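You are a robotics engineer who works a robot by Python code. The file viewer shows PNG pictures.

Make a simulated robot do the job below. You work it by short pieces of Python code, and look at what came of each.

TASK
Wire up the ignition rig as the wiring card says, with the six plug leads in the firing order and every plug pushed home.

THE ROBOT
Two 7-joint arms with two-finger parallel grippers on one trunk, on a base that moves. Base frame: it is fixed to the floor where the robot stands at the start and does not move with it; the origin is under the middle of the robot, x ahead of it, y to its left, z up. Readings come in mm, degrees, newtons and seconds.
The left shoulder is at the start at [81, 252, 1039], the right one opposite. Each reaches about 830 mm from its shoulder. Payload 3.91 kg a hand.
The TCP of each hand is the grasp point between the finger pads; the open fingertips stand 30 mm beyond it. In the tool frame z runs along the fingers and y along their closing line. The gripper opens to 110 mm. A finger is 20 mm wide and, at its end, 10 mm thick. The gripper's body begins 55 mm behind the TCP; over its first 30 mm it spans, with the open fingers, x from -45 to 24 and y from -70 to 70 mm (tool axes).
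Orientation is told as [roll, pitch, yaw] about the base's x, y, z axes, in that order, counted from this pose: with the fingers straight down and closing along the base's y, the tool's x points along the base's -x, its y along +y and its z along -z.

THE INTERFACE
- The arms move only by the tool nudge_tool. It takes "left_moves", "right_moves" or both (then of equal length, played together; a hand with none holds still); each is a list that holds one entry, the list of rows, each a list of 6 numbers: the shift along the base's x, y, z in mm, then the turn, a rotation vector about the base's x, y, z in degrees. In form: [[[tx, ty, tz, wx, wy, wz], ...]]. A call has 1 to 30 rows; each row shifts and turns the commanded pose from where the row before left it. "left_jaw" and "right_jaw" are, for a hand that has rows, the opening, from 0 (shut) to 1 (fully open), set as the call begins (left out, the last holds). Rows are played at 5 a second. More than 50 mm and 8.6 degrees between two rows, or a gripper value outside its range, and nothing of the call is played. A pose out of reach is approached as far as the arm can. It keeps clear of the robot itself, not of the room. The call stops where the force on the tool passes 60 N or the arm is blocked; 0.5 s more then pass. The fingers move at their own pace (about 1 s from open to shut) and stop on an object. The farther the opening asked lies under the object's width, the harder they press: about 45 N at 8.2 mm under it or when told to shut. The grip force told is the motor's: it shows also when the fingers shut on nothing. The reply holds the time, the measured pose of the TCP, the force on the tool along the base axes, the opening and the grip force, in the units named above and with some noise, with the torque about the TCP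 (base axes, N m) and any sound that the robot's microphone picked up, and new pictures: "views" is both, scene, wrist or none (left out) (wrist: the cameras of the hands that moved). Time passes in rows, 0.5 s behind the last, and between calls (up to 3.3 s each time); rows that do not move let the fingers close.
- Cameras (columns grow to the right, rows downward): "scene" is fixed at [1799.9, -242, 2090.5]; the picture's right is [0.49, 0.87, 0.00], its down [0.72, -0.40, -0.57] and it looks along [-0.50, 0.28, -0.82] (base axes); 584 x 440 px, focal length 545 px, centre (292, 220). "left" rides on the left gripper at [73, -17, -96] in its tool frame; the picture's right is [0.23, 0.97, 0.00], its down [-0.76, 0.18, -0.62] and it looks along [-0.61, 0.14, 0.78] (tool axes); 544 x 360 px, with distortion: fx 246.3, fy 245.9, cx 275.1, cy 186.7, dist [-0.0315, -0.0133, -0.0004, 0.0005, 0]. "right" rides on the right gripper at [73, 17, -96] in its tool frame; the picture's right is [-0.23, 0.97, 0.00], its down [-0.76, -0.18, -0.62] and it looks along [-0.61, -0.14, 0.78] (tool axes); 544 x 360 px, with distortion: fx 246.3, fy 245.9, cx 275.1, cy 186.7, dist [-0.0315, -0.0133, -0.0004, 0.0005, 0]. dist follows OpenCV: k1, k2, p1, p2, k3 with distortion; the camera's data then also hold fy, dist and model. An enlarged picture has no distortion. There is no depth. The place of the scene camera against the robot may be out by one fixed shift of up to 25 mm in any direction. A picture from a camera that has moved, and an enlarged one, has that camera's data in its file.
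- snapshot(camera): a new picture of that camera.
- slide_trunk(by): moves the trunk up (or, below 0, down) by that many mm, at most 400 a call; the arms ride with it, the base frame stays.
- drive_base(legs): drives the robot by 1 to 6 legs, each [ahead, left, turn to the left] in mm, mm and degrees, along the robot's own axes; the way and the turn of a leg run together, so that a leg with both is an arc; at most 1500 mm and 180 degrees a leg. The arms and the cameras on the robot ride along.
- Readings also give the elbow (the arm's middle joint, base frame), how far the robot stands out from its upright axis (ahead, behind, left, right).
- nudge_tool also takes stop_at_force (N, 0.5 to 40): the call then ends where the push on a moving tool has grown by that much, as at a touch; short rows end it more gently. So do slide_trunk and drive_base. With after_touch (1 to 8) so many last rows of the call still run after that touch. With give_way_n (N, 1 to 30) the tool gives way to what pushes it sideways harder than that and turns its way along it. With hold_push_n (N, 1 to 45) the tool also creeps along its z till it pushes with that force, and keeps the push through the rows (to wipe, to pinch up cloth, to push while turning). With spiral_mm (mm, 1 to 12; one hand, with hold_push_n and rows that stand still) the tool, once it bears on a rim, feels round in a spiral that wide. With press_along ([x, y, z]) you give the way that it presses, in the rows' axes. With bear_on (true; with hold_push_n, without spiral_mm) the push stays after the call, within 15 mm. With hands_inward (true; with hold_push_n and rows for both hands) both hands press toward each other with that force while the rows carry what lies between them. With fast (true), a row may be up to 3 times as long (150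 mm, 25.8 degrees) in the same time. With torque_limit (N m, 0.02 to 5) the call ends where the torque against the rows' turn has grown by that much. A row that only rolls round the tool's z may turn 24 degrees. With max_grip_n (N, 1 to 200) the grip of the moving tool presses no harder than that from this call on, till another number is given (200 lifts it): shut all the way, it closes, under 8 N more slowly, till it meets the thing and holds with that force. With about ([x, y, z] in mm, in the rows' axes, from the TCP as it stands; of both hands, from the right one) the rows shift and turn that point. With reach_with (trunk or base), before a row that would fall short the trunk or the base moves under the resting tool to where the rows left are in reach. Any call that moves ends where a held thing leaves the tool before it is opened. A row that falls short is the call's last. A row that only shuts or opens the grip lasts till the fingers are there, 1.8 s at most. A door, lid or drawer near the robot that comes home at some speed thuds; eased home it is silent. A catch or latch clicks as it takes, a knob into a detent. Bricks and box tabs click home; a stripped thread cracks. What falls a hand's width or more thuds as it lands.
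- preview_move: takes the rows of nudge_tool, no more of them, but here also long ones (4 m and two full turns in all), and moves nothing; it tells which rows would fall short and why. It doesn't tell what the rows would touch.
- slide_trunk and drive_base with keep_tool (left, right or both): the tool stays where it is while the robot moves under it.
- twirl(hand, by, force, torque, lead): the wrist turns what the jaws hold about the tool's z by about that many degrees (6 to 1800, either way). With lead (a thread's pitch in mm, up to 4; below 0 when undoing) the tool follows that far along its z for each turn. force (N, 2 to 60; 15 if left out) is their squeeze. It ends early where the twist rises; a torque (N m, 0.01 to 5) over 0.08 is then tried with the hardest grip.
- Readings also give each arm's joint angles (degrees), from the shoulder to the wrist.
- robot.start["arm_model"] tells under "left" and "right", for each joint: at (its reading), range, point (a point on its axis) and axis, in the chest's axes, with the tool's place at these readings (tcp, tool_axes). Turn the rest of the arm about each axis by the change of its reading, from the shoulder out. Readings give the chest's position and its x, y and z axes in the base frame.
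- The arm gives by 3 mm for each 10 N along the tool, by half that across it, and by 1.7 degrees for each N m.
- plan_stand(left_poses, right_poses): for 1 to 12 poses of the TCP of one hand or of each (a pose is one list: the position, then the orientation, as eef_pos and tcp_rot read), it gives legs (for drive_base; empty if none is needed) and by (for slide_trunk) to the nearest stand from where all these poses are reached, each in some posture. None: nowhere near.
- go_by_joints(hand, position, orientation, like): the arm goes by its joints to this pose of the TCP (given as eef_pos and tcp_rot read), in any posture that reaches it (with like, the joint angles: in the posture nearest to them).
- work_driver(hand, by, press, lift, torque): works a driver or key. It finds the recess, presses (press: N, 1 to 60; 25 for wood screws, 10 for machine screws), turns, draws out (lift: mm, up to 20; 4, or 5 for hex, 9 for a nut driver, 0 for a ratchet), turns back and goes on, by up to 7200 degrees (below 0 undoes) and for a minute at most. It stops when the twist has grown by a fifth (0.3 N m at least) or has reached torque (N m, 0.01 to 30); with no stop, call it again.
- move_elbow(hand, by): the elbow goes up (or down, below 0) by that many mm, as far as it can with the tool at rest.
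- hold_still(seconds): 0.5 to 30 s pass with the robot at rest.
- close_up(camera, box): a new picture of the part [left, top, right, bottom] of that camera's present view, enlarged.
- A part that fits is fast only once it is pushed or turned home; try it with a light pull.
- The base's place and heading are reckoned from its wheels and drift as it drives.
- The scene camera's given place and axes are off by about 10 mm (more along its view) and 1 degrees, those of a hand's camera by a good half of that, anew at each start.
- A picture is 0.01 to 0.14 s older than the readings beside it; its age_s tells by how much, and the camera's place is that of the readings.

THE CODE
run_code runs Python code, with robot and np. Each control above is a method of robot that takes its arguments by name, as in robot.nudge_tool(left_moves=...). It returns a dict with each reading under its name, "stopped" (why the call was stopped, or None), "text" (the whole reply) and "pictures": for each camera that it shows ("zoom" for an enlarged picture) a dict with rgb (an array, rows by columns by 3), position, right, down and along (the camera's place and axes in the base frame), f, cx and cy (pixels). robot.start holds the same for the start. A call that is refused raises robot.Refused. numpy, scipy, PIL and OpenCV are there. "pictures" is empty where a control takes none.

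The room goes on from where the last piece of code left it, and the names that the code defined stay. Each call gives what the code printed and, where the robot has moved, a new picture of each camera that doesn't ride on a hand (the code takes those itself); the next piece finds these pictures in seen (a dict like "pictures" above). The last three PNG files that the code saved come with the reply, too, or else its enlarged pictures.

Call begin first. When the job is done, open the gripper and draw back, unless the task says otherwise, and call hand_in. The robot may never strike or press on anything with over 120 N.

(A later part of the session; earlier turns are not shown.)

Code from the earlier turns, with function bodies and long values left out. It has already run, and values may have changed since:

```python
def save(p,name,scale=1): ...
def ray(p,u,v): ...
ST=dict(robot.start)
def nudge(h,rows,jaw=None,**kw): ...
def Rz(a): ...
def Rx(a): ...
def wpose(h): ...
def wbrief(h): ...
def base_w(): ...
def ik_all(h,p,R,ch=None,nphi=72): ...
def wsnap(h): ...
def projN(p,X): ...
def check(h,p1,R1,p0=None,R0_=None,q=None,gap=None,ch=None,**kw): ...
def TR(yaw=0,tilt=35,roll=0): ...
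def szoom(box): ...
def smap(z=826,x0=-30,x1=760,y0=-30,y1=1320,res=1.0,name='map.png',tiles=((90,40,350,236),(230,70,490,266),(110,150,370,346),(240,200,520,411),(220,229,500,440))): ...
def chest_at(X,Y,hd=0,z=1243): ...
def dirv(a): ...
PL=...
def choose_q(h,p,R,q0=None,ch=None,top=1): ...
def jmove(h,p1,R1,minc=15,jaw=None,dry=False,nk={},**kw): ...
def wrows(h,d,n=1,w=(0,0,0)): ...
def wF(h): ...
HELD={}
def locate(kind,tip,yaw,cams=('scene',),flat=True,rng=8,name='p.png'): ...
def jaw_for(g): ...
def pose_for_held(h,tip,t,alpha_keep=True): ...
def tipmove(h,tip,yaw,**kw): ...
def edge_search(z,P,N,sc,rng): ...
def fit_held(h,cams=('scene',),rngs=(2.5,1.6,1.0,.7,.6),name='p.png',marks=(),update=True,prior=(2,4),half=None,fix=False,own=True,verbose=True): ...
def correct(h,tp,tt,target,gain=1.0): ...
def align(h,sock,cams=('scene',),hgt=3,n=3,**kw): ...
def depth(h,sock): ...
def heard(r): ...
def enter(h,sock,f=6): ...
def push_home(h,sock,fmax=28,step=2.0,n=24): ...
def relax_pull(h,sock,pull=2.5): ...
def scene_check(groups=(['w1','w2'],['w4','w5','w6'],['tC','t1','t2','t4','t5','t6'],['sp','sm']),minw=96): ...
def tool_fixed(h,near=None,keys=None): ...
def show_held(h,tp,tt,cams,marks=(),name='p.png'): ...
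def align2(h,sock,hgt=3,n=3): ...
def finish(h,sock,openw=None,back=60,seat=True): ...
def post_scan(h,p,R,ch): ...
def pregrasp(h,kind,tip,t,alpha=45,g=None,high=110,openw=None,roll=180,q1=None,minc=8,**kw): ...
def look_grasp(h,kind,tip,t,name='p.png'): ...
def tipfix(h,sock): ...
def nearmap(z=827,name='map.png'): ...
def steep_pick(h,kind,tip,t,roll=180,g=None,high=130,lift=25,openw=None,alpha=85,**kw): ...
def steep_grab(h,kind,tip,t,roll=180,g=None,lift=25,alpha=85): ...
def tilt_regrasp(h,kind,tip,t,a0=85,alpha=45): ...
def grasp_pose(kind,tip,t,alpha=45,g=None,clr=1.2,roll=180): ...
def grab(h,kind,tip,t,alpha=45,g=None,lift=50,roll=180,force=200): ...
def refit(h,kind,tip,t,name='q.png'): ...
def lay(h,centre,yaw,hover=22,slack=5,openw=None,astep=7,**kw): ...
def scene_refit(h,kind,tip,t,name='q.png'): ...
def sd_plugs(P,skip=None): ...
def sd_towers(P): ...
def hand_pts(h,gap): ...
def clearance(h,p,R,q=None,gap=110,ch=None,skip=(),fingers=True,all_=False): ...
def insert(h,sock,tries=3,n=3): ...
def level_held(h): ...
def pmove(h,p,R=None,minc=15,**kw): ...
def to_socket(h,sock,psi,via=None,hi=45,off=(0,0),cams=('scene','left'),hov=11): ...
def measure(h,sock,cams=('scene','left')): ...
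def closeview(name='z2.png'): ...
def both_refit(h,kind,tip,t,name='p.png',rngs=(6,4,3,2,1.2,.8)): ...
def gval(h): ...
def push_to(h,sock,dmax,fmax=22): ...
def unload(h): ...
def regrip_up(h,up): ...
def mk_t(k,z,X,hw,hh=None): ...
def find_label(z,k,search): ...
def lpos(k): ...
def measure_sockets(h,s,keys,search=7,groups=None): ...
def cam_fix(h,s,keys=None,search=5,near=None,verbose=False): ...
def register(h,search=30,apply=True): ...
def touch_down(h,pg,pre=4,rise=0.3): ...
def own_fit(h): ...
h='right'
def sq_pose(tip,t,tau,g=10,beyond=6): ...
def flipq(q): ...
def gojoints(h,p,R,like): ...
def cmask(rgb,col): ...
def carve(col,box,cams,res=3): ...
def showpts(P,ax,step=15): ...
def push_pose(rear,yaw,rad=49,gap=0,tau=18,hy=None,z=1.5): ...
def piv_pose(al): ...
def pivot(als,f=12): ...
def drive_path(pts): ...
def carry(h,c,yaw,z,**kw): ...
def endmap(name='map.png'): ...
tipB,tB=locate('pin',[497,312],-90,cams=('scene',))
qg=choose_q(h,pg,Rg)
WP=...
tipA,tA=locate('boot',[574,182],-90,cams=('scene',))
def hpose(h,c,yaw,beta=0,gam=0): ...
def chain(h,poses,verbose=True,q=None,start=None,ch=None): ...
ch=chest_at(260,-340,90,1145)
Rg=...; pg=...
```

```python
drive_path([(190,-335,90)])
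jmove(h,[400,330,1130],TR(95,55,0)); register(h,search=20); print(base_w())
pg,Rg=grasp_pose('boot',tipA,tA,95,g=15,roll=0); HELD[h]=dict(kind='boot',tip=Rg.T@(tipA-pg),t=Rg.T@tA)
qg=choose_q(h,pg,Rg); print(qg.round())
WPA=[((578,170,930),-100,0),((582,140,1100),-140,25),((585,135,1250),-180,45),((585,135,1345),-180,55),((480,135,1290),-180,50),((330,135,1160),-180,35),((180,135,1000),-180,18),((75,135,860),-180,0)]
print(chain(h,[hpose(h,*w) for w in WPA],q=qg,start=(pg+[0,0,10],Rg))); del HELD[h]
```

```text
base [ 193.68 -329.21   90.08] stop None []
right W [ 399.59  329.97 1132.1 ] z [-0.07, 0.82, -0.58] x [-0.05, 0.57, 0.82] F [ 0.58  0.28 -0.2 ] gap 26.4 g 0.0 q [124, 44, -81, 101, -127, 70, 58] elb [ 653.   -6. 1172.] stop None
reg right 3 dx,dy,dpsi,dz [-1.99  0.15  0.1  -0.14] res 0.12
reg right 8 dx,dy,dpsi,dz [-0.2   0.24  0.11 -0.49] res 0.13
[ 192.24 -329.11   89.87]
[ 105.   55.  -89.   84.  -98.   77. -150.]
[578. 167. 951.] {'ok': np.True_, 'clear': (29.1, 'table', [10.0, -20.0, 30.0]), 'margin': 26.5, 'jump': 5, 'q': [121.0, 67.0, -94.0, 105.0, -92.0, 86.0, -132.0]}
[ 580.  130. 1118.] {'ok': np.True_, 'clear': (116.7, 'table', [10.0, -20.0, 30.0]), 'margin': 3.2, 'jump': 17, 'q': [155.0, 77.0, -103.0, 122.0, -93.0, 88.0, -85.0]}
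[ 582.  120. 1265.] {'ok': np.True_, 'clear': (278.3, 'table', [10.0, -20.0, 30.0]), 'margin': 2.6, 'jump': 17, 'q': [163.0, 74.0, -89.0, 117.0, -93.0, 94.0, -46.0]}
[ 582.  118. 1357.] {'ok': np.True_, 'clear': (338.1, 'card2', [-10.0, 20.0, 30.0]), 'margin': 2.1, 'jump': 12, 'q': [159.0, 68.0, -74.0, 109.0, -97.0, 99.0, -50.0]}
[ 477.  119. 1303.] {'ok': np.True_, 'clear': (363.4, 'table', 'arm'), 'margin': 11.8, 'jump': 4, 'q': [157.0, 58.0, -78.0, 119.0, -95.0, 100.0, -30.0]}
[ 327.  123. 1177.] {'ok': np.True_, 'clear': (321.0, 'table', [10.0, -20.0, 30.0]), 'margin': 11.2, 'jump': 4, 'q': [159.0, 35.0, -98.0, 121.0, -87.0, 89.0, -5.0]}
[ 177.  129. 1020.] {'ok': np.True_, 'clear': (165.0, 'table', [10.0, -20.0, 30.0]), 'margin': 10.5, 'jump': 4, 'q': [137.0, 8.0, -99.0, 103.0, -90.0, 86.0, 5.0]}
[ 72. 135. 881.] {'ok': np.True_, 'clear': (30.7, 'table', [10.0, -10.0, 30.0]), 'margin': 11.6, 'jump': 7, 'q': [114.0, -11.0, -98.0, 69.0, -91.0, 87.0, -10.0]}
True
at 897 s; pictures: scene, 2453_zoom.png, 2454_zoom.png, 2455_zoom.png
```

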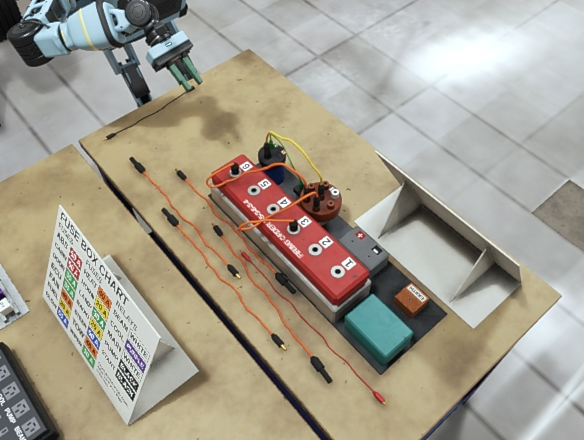

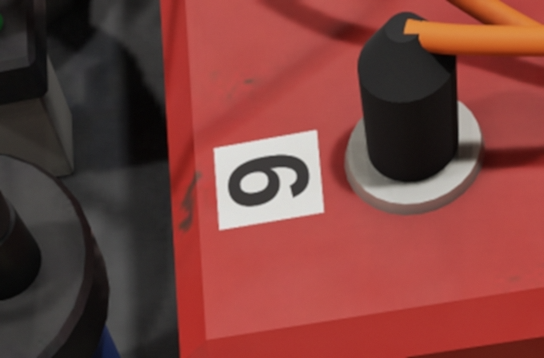

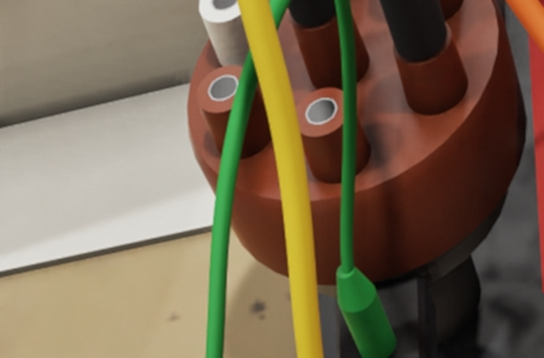

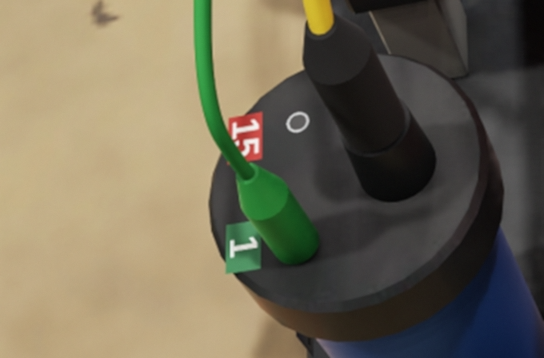

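```python
tipA,tA=pregrasp(h,'boot',tipA,tA,alpha=95,g=15,high=130,roll=0)
grab(h,'boot',tipA,tA,alpha=95,g=15,roll=0,lift=20)
WPA=[((578,185,930),-100,0),((582,175,1100),-140,22),((585,165,1250),-180,42),((590,145,1345),-180,50)]
for w in WPA: pmove(h,*hpose(h,*w),minc=8,step=20,astep=5)
robot.hold_still(seconds=1); endmap()
```

```text
grasp clearance (188.0, 'card2', [-24.0, -70.0, -55.0])
right W [575.94 240.55 979.3 ] z [-0.0, 0.09, -1.0] x [0.0, -1.0, -0.09] F [ 0.06 -0.63  0.5 ] gap 35.5 g 0.0 q [126, 56, -98, 86, -88, 85, -150] elb [ 707.  -58. 1168.] stop None
right W [573.85 239.1  873.6 ] z [0.0, 0.09, -1.0] x [0.0, -1.0, -0.09] F [0.95 0.08 0.3 ] gap 35.5 g 0.1 q [117, 55, -104, 86, -91, 72, -149] elb [ 701.  -53. 1136.] stop None
lateral -0.2 dz -1.6 dyaw -0.0 [(170, 150)]
touch True [ 0.12  0.45 -0.56] F [-0.37  0.19  0.1 ]
closed gap 19.9 g 44.8 [50.87  0.   16.79] [ 1.    0.   -0.08]
gap 19.9
right W [578.09 182.36 952.8 ] z [0.01, 0.08, -1.0] x [-0.17, -0.98, -0.08] F [ 0.28 -0.99 -0.6 ] gap 19.9 g 45.0 q [125, 64, -100, 101, -90, 84, -134] elb [ 731.  -96. 1156.] stop None
right W [ 580.44  166.38 1117.1 ] z [0.06, 0.42, -0.9] x [-0.77, -0.56, -0.32] F [-0.39  0.51  0.5 ] gap 19.9 g 44.7 q [139, 71, -89, 113, -94, 91, -88] elb [ 751. -142. 1191.] stop None
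right W [ 582.18  151.26 1266.2 ] z [0.08, 0.67, -0.74] x [-1.0, 0.05, -0.06] F [-0.36 -0.22 -0.2 ] gap 20.2 g 45.2 q [152, 69, -81, 110, -95, 96, -50] elb [ 748. -150. 1229.] stop None
right W [ 590.94  127.68 1357.9 ] z [0.09, 0.76, -0.64] x [-1.0, 0.07, -0.06] F [-0.01 -0.92 -0.2 ] gap 20.2 g 44.8 q [158, 66, -75, 104, -96, 101, -53] elb [ 733. -149. 1252.] stop None
at 925 s; pictures: scene, p.png, map.png
```

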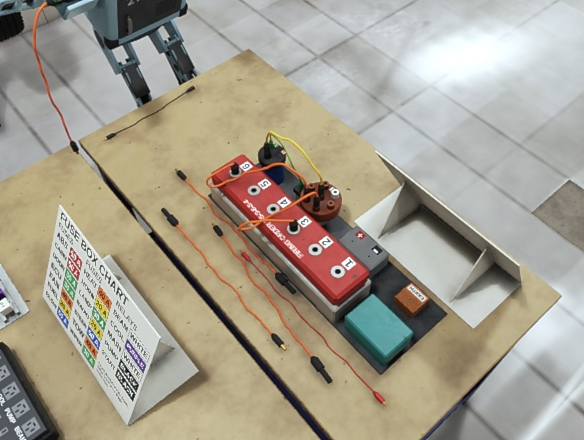

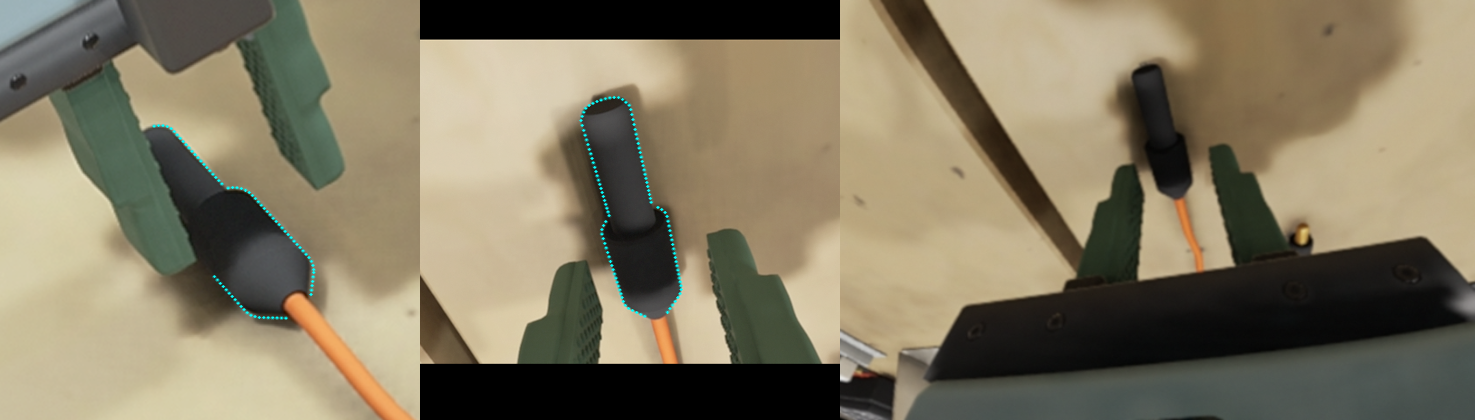

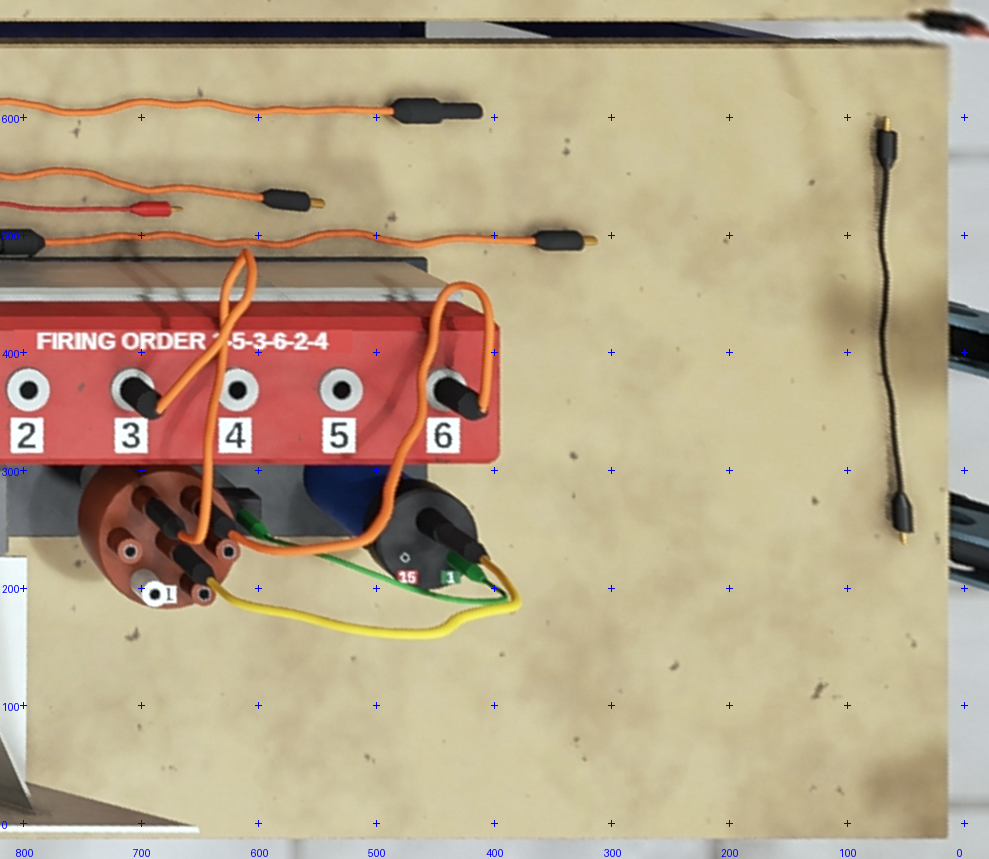

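```python
ims=[]
for i in range(4):
    robot.hold_still(seconds=1.3); z=szoom([20,60,220,210]); ims.append(np.array(z['rgb']).astype(np.uint8))
save(np.vstack([np.hstack(ims[:2]),np.hstack(ims[2:])]),'z2.png'); save(wsnap('left'),'l.png',2)
```

```text
at 930 s; pictures: scene, z2.png, l.png
```

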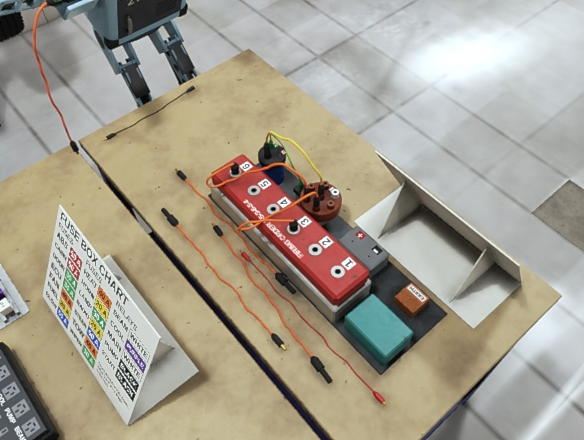

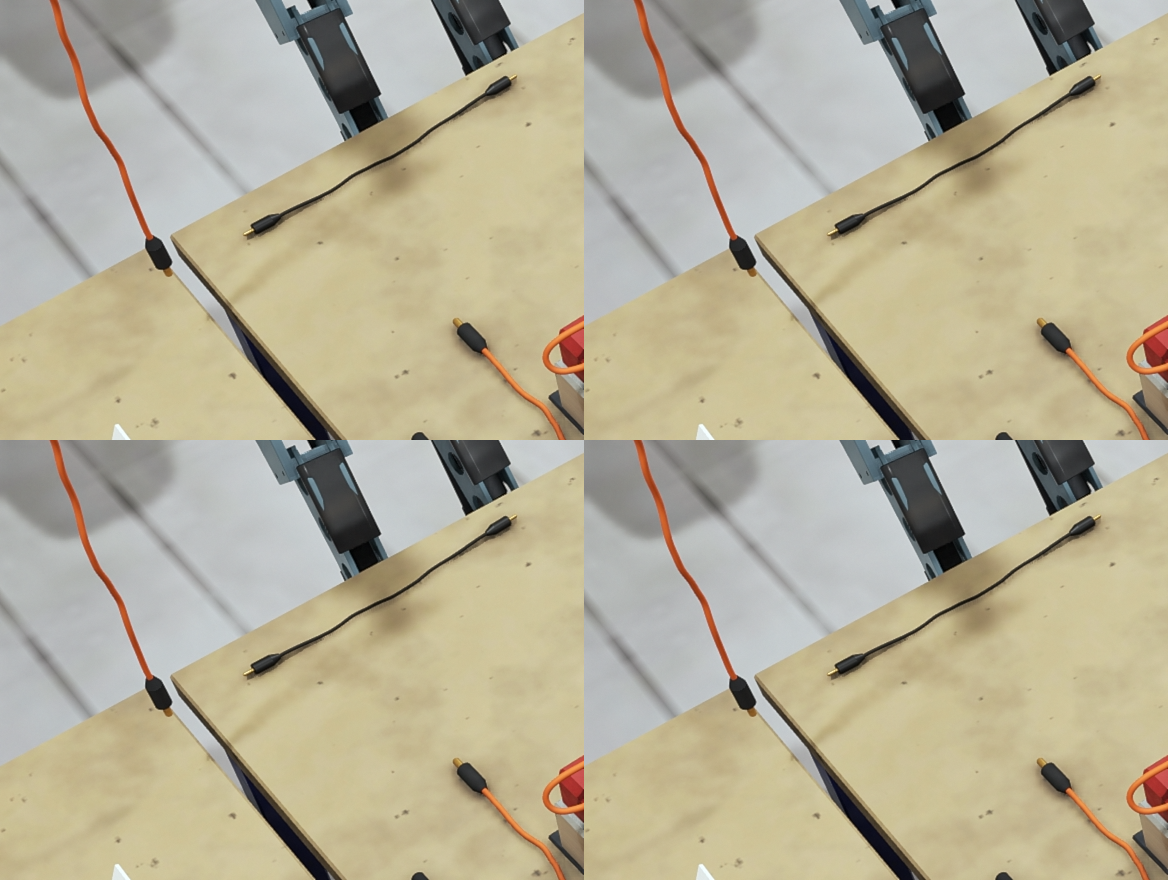

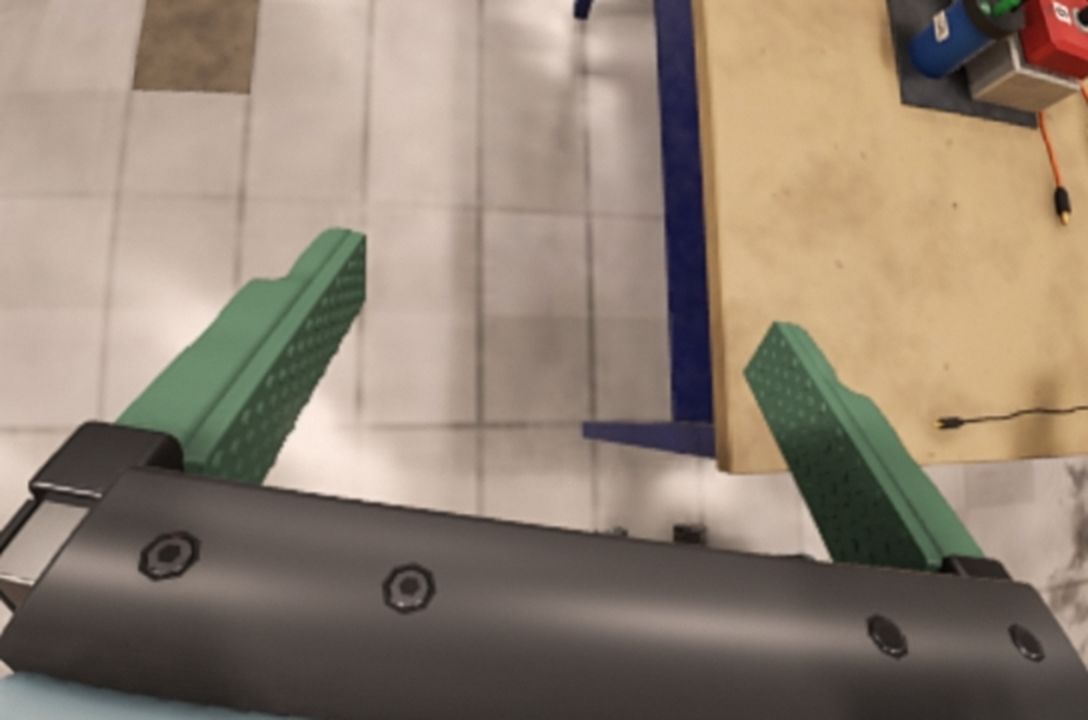

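```python
jmove('left',[-120,180,1180],TR(30,55,0))
sl=wsnap('left'); save(sl,'l.png',2)
sc=szoom([20,60,220,210]); o,d=ray(sc,169,276)
for z in (850,880,910,940,970): X=o+d*(z-o[2])/d[2]; print(X.round(),(projN(sl,X)*2).round())
```

```text
left W [-120.43  177.57 1179.1 ] z [0.71, 0.41, -0.57] x [0.49, 0.29, 0.82] F [ 0.12 -0.34  1.2 ] gap 109.8 g 0.1 q [106, 73, -52, 104, 120, -69, 153] elb [-370. -144. 1138.] stop None
[693.  92. 850.] [892.  61.]
[698. 123. 880.] [892.  29.]
[704. 153. 910.] [892.  -5.]
[709. 184. 940.] [891. -40.]
[714. 215. 970.] [890. -77.]
at 940 s; pictures: scene, l.png
```

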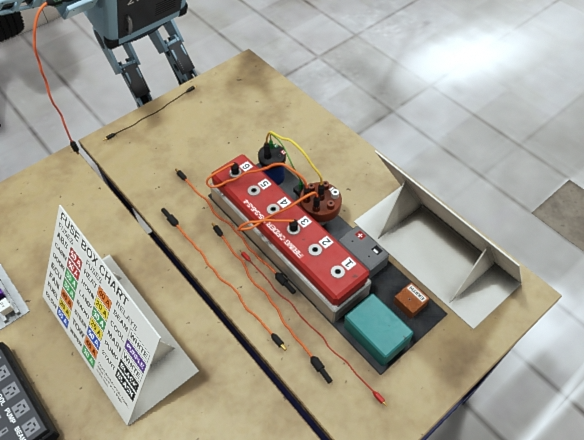

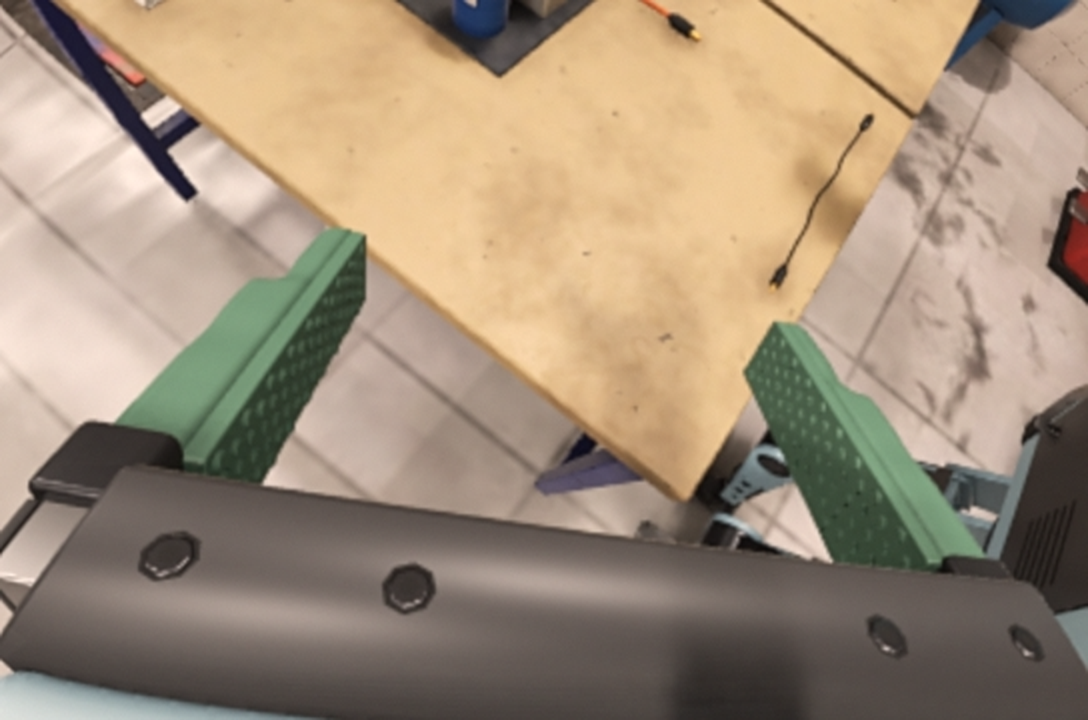

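```python
jmove('left',[-120,180,1150],TR(20,88,0))
sl=wsnap('left'); save(sl,'l.png',2); save(szoom([0,0,130,98]),'z2.png',1.5); save(wsnap('right'),'r.png',2)
for z in (880,910,940,970): X=o+d*(z-o[2])/d[2]; print(X.round(),(projN(sl,X)*2).round())
```

```text
left W [-119.76  182.96 1150.3 ] z [0.94, 0.34, -0.04] x [0.04, 0.01, 1.0] F [ 0.51  0.39 -0.1 ] gap 109.8 g 0.1 q [80, 77, -44, 102, 162, -50, 107] elb [-376. -173. 1096.] stop None
[698. 123. 880.] [704. 249.]
[704. 153. 910.] [695. 227.]
[709. 184. 940.] [686. 205.]
[714. 215. 970.] [676. 182.]
at 942 s; pictures: scene, l.png, z2.png, r.png
```

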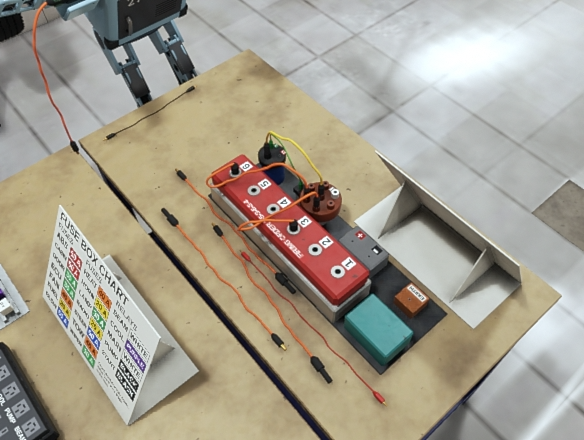

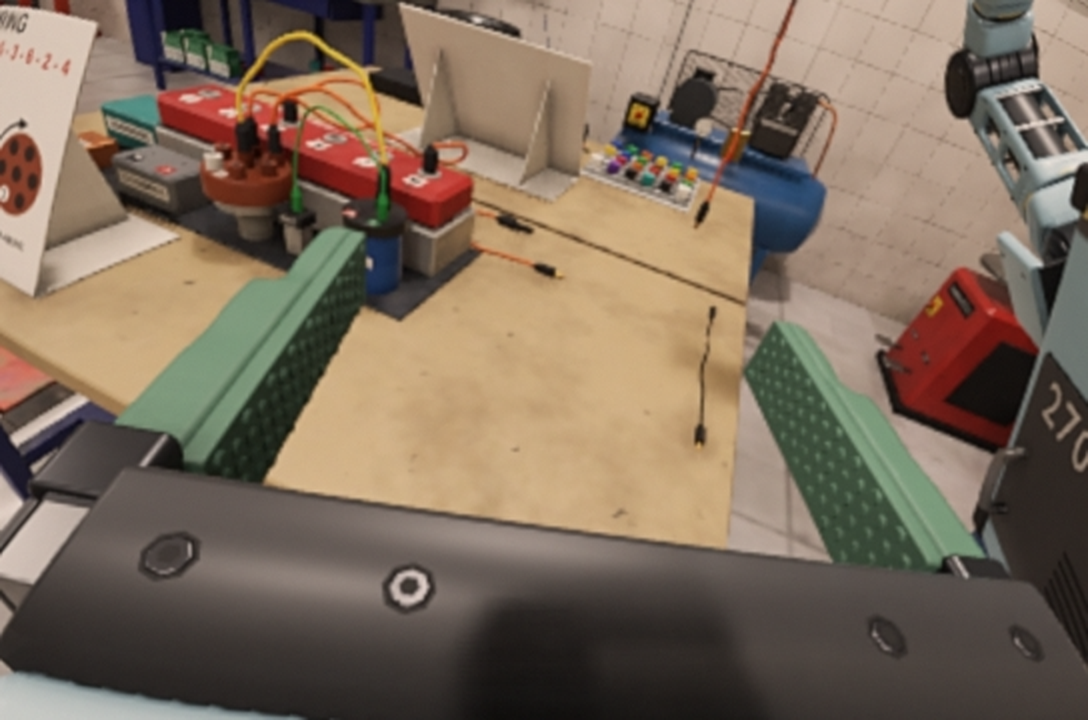

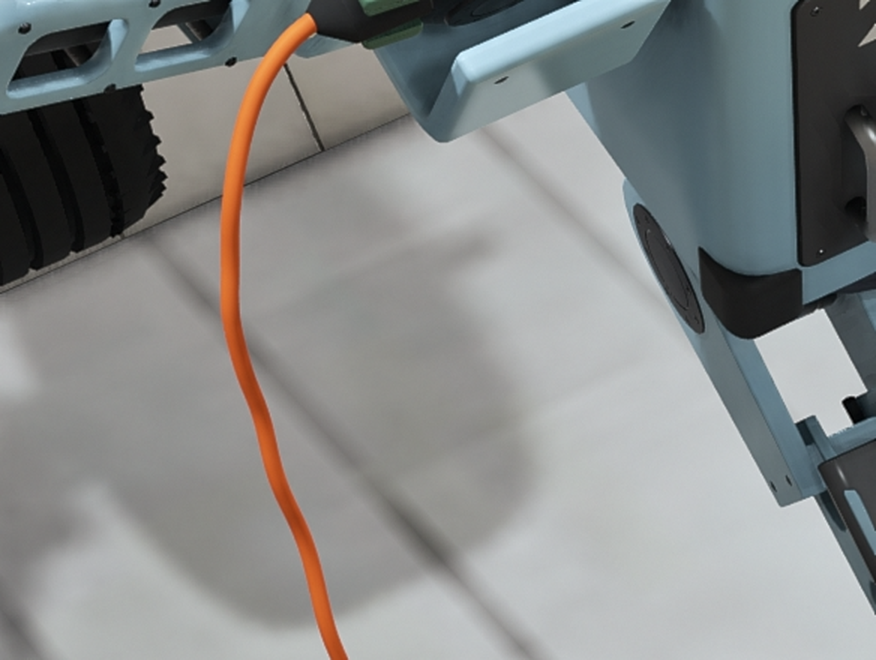

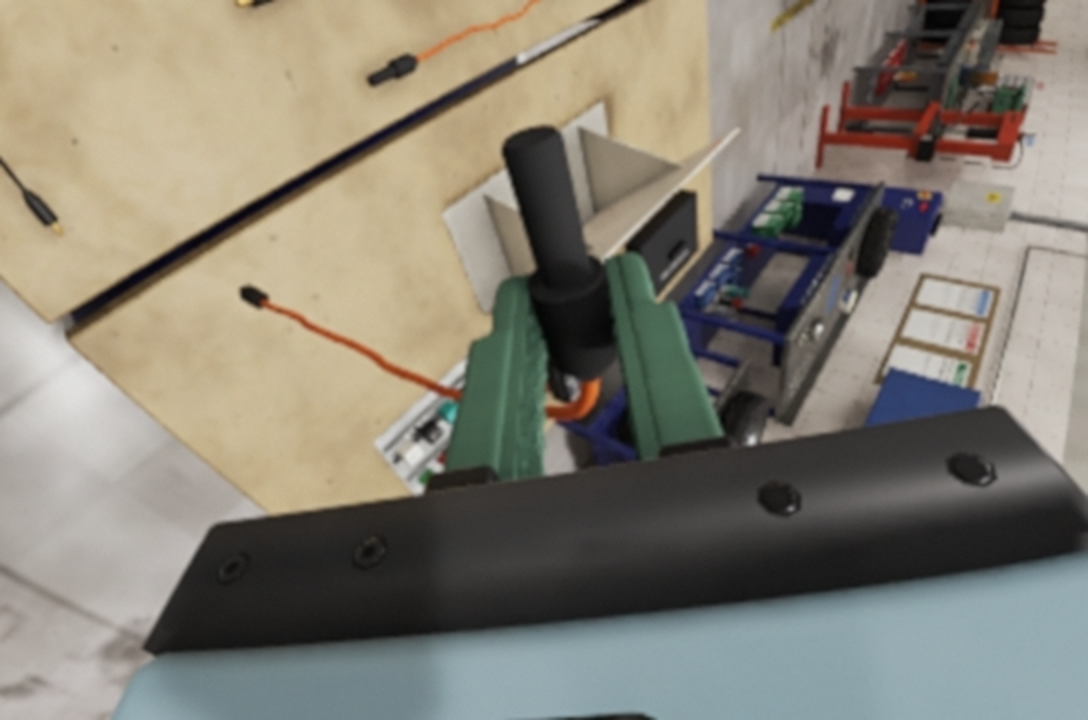

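```python
jmove('left',[-150,190,1170],TR(35,72,0))
for w in [((480,135,1345),-180,50)]: pmove(h,*hpose(h,*w),minc=8,step=12,astep=5)
robot.hold_still(seconds=2.0)
for w in [((480,133,1262),-180,46),((385,133,1222),-180,42),((280,135,1145),-180,35),((180,135,1025),-180,20),((110,135,900),-180,5)]: pmove(h,*hpose(h,*w),minc=8,step=16,astep=5)
endmap()
```

```text
left W [-150.35  188.31 1167.2 ] z [0.77, 0.55, -0.31] x [0.26, 0.18, 0.95] F [ 0.06 -1.04 -0.9 ] gap 109.8 g 0.1 q [94, 82, -48, 106, 134, -48, 138] elb [-386. -193. 1126.] stop None
right W [ 474.36  119.54 1358.1 ] z [0.08, 0.76, -0.64] x [-1.0, 0.07, -0.05] F [-0.17 -0.27 -1.5 ] gap 19.8 g 45.1 q [159, 53, -74, 110, -94, 105, -34] elb [ 691. -109. 1294.] stop None
right W [ 477.85  117.37 1275.2 ] z [0.08, 0.72, -0.69] x [-1.0, 0.06, -0.06] F [ 0.38  0.32 -0.2 ] gap 19.8 g 44.1 q [153, 60, -76, 122, -94, 101, -29] elb [ 718. -113. 1258.] stop None
right W [ 384.5   121.25 1237.5 ] z [0.08, 0.67, -0.74] x [-1.0, 0.05, -0.06] F [ 0.46 -0.21 -0.6 ] gap 19.8 g 45.9 q [151, 45, -80, 122, -94, 102, -14] elb [ 660.  -56. 1282.] stop None
right W [ 279.15  122.66 1161.3 ] z [0.08, 0.57, -0.82] x [-1.0, 0.05, -0.07] F [-0.65 -0.56 -0.9 ] gap 19.8 g 45.2 q [144, 27, -85, 118, -95, 100, 1] elb [ 569.    7. 1284.] stop None
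right W [ 176.98  127.94 1043.7 ] z [0.08, 0.34, -0.94] x [-1.0, 0.02, -0.08] F [-0.08  0.53 -1.3 ] gap 19.8 g 45.2 q [132, 10, -91, 104, -95, 94, 4] elb [ 474.   56. 1226.] stop None
right W [109.77 132.37 920.8 ] z [0.08, 0.08, -0.99] x [-1.0, 0.01, -0.08] F [-0.27  0.17 -0.9 ] gap 19.8 g 45.3 q [117, -3, -96, 82, -93, 88, -4] elb [ 396.   65. 1139.] stop None
at 959 s; pictures: scene, map.png
```

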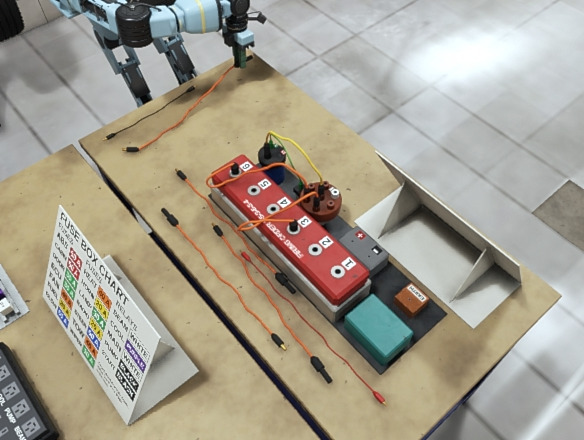

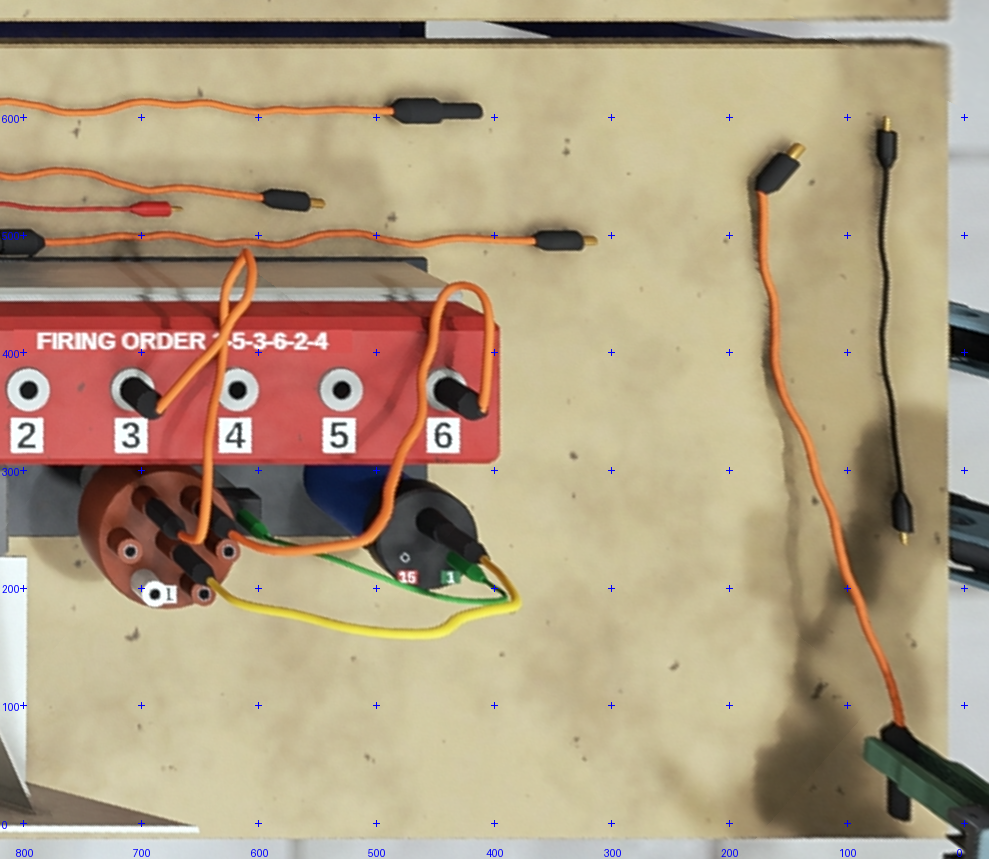

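```python
lay(h,(68,122),-176,openw=32)
p,R=wpose(h); pmove(h,p+[0,0,110],minc=0)
drive_path([(260,-238,90)])
jmove(h,[400,380,1130],TR(100,52,0)); register(h,search=20); print(base_w()); endmap()
```

```text
right W [ 66.56 121.51 873.4 ] z [0.08, 0.01, -1.0] x [-0.99, -0.07, -0.08] F [ 0.47 -0.63 -0.5 ] gap 19.8 g 44.9 q [112, -12, -98, 70, -93, 86, -12] elb [ 347.   52. 1109.] stop None
touch True [-0.91  1.55  0.68] F [ 0.34 -0.29  0.2 ]
refit [ 15.73 118.6  830.52] -176.2 [(164, 138)]
right W [ 63.68 123.63 963.7 ] z [0.08, 0.0, -1.0] x [-0.99, -0.07, -0.08] F [-0.7  -0.76 -0.7 ] gap 31.9 g 0.1 q [120, -12, -91, 71, -88, 94, -12] elb [ 346.   55. 1155.] stop None
base [ 261.12 -241.72   90.17] stop None []
right W [ 400.02  380.44 1128.3 ] z [-0.14, 0.78, -0.61] x [-0.11, 0.6, 0.79] F [-0.22 -0.05 -0.1 ] gap 31.9 g 0.0 q [124, 39, -82, 107, -125, 73, 62] elb [ 699.   96. 1184.] stop None
reg right 3 dx,dy,dpsi,dz [ 1.19 -1.64 -0.18  0.05] res 0.05
reg right 8 dx,dy,dpsi,dz [-0.02  0.13  0.05 -0.12] res 0.14
[ 262.07 -240.41   90.3 ]
at 971 s; pictures: scene, q.png, map.png
```

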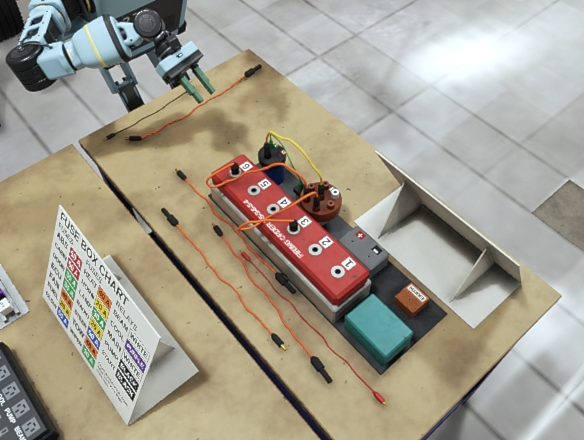

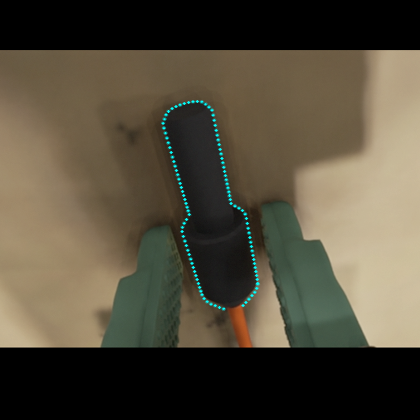

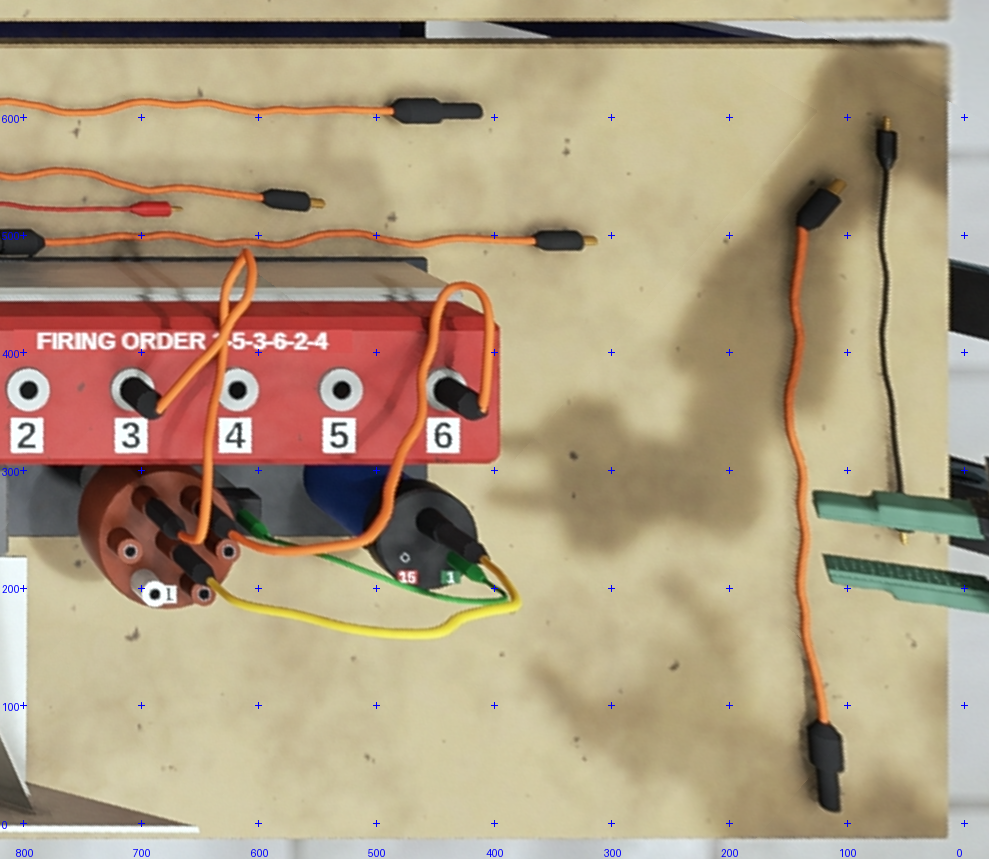

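```python
tipC,tC_=locate('boot',[607,410],-90,cams=('scene',))
pg,Rg=grasp_pose('boot',tipC,tC_,108,g=15,roll=0); HELD[h]=dict(kind='boot',tip=Rg.T@(tipC-pg),t=Rg.T@tC_)
print(clearance(h,pg,Rg,gap=35,all_=True))
qg=choose_q(h,pg+[0,0,100],Rg); print(qg.round())
WPC=[((600,330,930),-95,0),((590,270,1100),-140,15),((560,250,1250),-180,35),((480,225,1330),-180,45)]
print(chain(h,[hpose(h,*w) for w in WPC+[((385,215,1222),-180,42),((180,215,1025),-180,20),((75,215,860),-180,0)]],q=qg,start=(pg+[0,0,10],Rg))); del HELD[h]
```

```text
boot tip [606.74 417.04 830.51] yaw -90.3 pitch 0.0 [(188, 163)]
[(1.2, 'table', [10.0, -18.0, 30.0]), (64.3, 'engine', [-24.0, 70.0, -55.0]), (93.0, 'card2', [-24.0, -70.0, -55.0])]
[ 117.   39.  -94.   61.  -95.   71. -156.]
[599. 321. 952.] {'ok': np.True_, 'clear': (24.0, 'table', [10.0, 20.0, 30.0]), 'margin': 21.1, 'jump': 8, 'q': [118.0, 60.0, -94.0, 103.0, -103.0, 76.0, -129.0]}
[ 583.  259. 1120.] {'ok': np.True_, 'clear': (117.2, 'table', [10.0, -20.0, 30.0]), 'margin': 14.2, 'jump': 6, 'q': [136.0, 60.0, -87.0, 119.0, -102.0, 101.0, -73.0]}
[ 551.  237. 1268.] {'ok': np.True_, 'clear': (216.1, 'card2', [-10.0, -10.0, 30.0]), 'margin': 2.8, 'jump': 7, 'q': [154.0, 50.0, -85.0, 111.0, -95.0, 112.0, -31.0]}
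[ 471.  210. 1345.] {'ok': np.True_, 'clear': (294.4, 'card2', [-10.0, 20.0, 30.0]), 'margin': 3.0, 'jump': 5, 'q': [167.0, 37.0, -87.0, 106.0, -91.0, 111.0, -22.0]}
[ 376.  200. 1238.] {'ok': np.True_, 'clear': (345.0, 'table', 'arm'), 'margin': 2.2, 'jump': 4, 'q': [165.0, 24.0, -97.0, 115.0, -86.0, 102.0, -0.0]}
[ 171.  208. 1046.] {'ok': np.True_, 'clear': (189.5, 'table', [10.0, -20.0, 30.0]), 'margin': 6.4, 'jump': 4, 'q': [129.0, -11.0, -90.0, 83.0, -96.0, 109.0, 4.0]}
[ 66. 215. 882.] {'ok': False, 'why': 'noik', 'at': array([105.1, 212.2, 943.2])}
False
at 971 s; pictures: p.png
```

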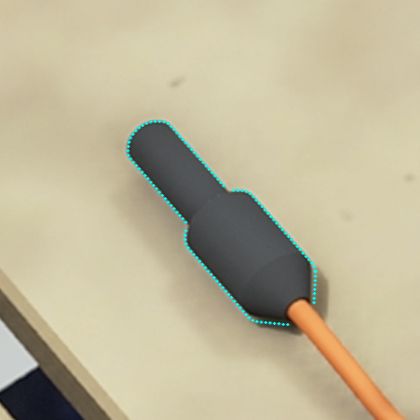

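```python
pg,Rg=grasp_pose('boot',tipC,tC_,97,g=15,roll=0); print(post_scan(h,pg,Rg,None),post_scan(h,pg+[0,0,80],Rg,None))
tipC,tC_=pregrasp(h,'boot',tipC,tC_,alpha=97,g=15,high=80,roll=0)
grab(h,'boot',tipC,tC_,alpha=97,g=15,roll=0,lift=20)
WPC=[((600,330,930),-95,0),((590,270,1100),-140,22),((560,255,1250),-180,45),((490,240,1335),-180,55)]
for w in WPC: pmove(h,*hpose(h,*w),minc=8,step=20,astep=5)
robot.hold_still(seconds=2); save(wsnap('left'),'l.png',2); endmap()
```

```text
(77, 31, 112, [114, 23, -116, 33, 111, -67, 8]) (93, 37, 107, [121, 27, -109, 39, 105, -75, 11])
grasp clearance (63.0, 'engine', [-24.0, 70.0, -85.0])
Traceback (most recent call last):
  File "code169", line 2, in <module>
    tipC,tC_=pregrasp(h,'boot',tipC,tC_,alpha=97,g=15,high=80,roll=0)
             ~~~~~~~~^^^^^^^^^^^^^^^^^^^^^^^^^^^^^^^^^^^^^^^^^^^^^^^^
  File "code73", line 7, in pregrasp
    jmove(h,pg+[0,0,high],Rg,jaw=jaw_for(ow),q1=q1,gap=ow,minc=minc,**kw)
    ~~~~~^^^^^^^^^^^^^^^^^^^^^^^^^^^^^^^^^^^^^^^^^^^^^^^^^^^^^^^^^^^^^^^^
  File "code43", line 45, in jmove
    raise RuntimeError(('plan',c))
RuntimeError: ('plan', {'ok': True, 'clear': (-23.7, 'table', 'arm'), 'other': 382, 'margin': 20, 'jump': 18, 'q1': [101, 23, -46, 39, 51, -94, 7], 'n': 37})
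at 971 s; pictures: none, as the robot has not moved
```

```python
Q,E,m=ik_all(h,pg+[0,0,80],Rg,nphi=90); i=[k for k in np.argsort(-m) if Q[k][5]>0][:6]; print(Q[i].round(),m[i].round())
Q2,E2,m2=ik_all(h,pg,Rg,nphi=90); i2=[k for k in np.argsort(-m2) if Q2[k][5]>0][:4]; print(Q2[i2].round(),m2[i2].round())
print(ST['right_joint angles'])
if len(i): jmove(h,pg+[0,0,80],Rg,q1=Q[i[0]],dry=True,gap=35)
```

```text
[[126.  -6. 130.  39.  56.  69. 155.]
 [125.  -6. 126.  39.  60.  70. 154.]
 [104.  -6.  54.  39. 128.  94. 155.]
 [124.  -7. 122.  39.  64.  71. 153.]
 [105.  -7.  58.  39. 124.  93. 155.]
 [102.  -6.  51.  39. 132.  95. 156.]] [17. 17. 17. 16. 16. 16.]
[[114.  -5. 115.  33.  73.  68. 154.]
 [115.  -5. 119.  33.  69.  67. 155.]
 [113.  -6. 111.  33.  77.  69. 154.]
 [112.  -6. 107.  33.  81.  70. 154.]] [18. 17. 17. 17.]
[124.0, 39.0, -81.8, 106.8, -125.2, 73.3, 61.5]
{'ok': False, 'why': 'noik', 'at': array([ 476.56,  412.59, 1055.16])}
at 971 s; pictures: none, as the robot has not moved
```

```python
tipC,tC_=pregrasp(h,'boot',tipC,tC_,alpha=108,g=15,high=90,roll=0,q1=[117,39,-94,61,-95,71,-156])
grab(h,'boot',tipC,tC_,alpha=108,g=15,roll=0,lift=20)
WPC=[((600,330,930),-95,0),((590,270,1100),-140,22),((560,255,1250),-180,48),((520,250,1335),-180,60)]
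for w in WPC: pmove(h,*hpose(h,*w),minc=8,step=20,astep=5)
robot.hold_still(seconds=2); save(wsnap('left'),'l.png',2)
```

```text
grasp clearance (64.3, 'engine', [-24.0, 70.0, -55.0])
right W [608.26 459.01 941.9 ] z [-0.0, 0.31, -0.95] x [-0.0, -0.95, -0.31] F [-0.02 -0.51 -0.7 ] gap 35.2 g 0.1 q [121, 39, -101, 62, -91, 68, -156] elb [ 696.  108. 1152.] stop None
right W [606.82 459.04 876.5 ] z [0.0, 0.31, -0.95] x [-0.01, -0.95, -0.31] F [-0.47  0.62 -0.1 ] gap 35.2 g 0.0 q [114, 37, -102, 59, -92, 61, -155] elb [ 688.  111. 1122.] stop None
lateral 0.2 dz -0.1 dyaw 0.1 [(152, 122)]
touch True [ 0.42 -0.52 -0.92] F [-0.71 -1.27  0.8 ]
closed gap 20.0 g 44.5 [45.71  0.    7.07] [ 0.95  0.   -0.31]
gap 20.0
right W [599.18 321.51 951.9 ] z [0.03, 0.31, -0.95] x [-0.08, -0.95, -0.31] F [-0.76  0.28 -1.2 ] gap 20.0 g 44.5 q [128, 59, -105, 104, -100, 72, -128] elb [ 780.   23. 1166.] stop None
right W [ 582.67  256.87 1117.7 ] z [0.24, 0.54, -0.81] x [-0.73, -0.45, -0.51] F [-0.34 -0.13 -0.2 ] gap 20.0 g 45.0 q [143, 62, -96, 124, -106, 94, -68] elb [ 791.  -11. 1219.] stop None
right W [ 548.28  237.46 1265.8 ] z [0.32, 0.71, -0.63] x [-0.95, 0.23, -0.21] F [-0.39  0.09 -0.2 ] gap 20.0 g 44.8 q [154, 53, -85, 120, -105, 107, -24] elb [ 761.    2. 1277.] stop None
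right W [ 510.96  232.62 1343.6 ] z [0.31, 0.82, -0.48] x [-0.95, 0.28, -0.15] F [-0.03  0.31 -1.7 ] gap 20.0 g 45.3 q [160, 46, -82, 116, -109, 108, -21] elb [ 727.    7. 1318.] stop None
at 995 s; pictures: scene, p.png, l.png
```

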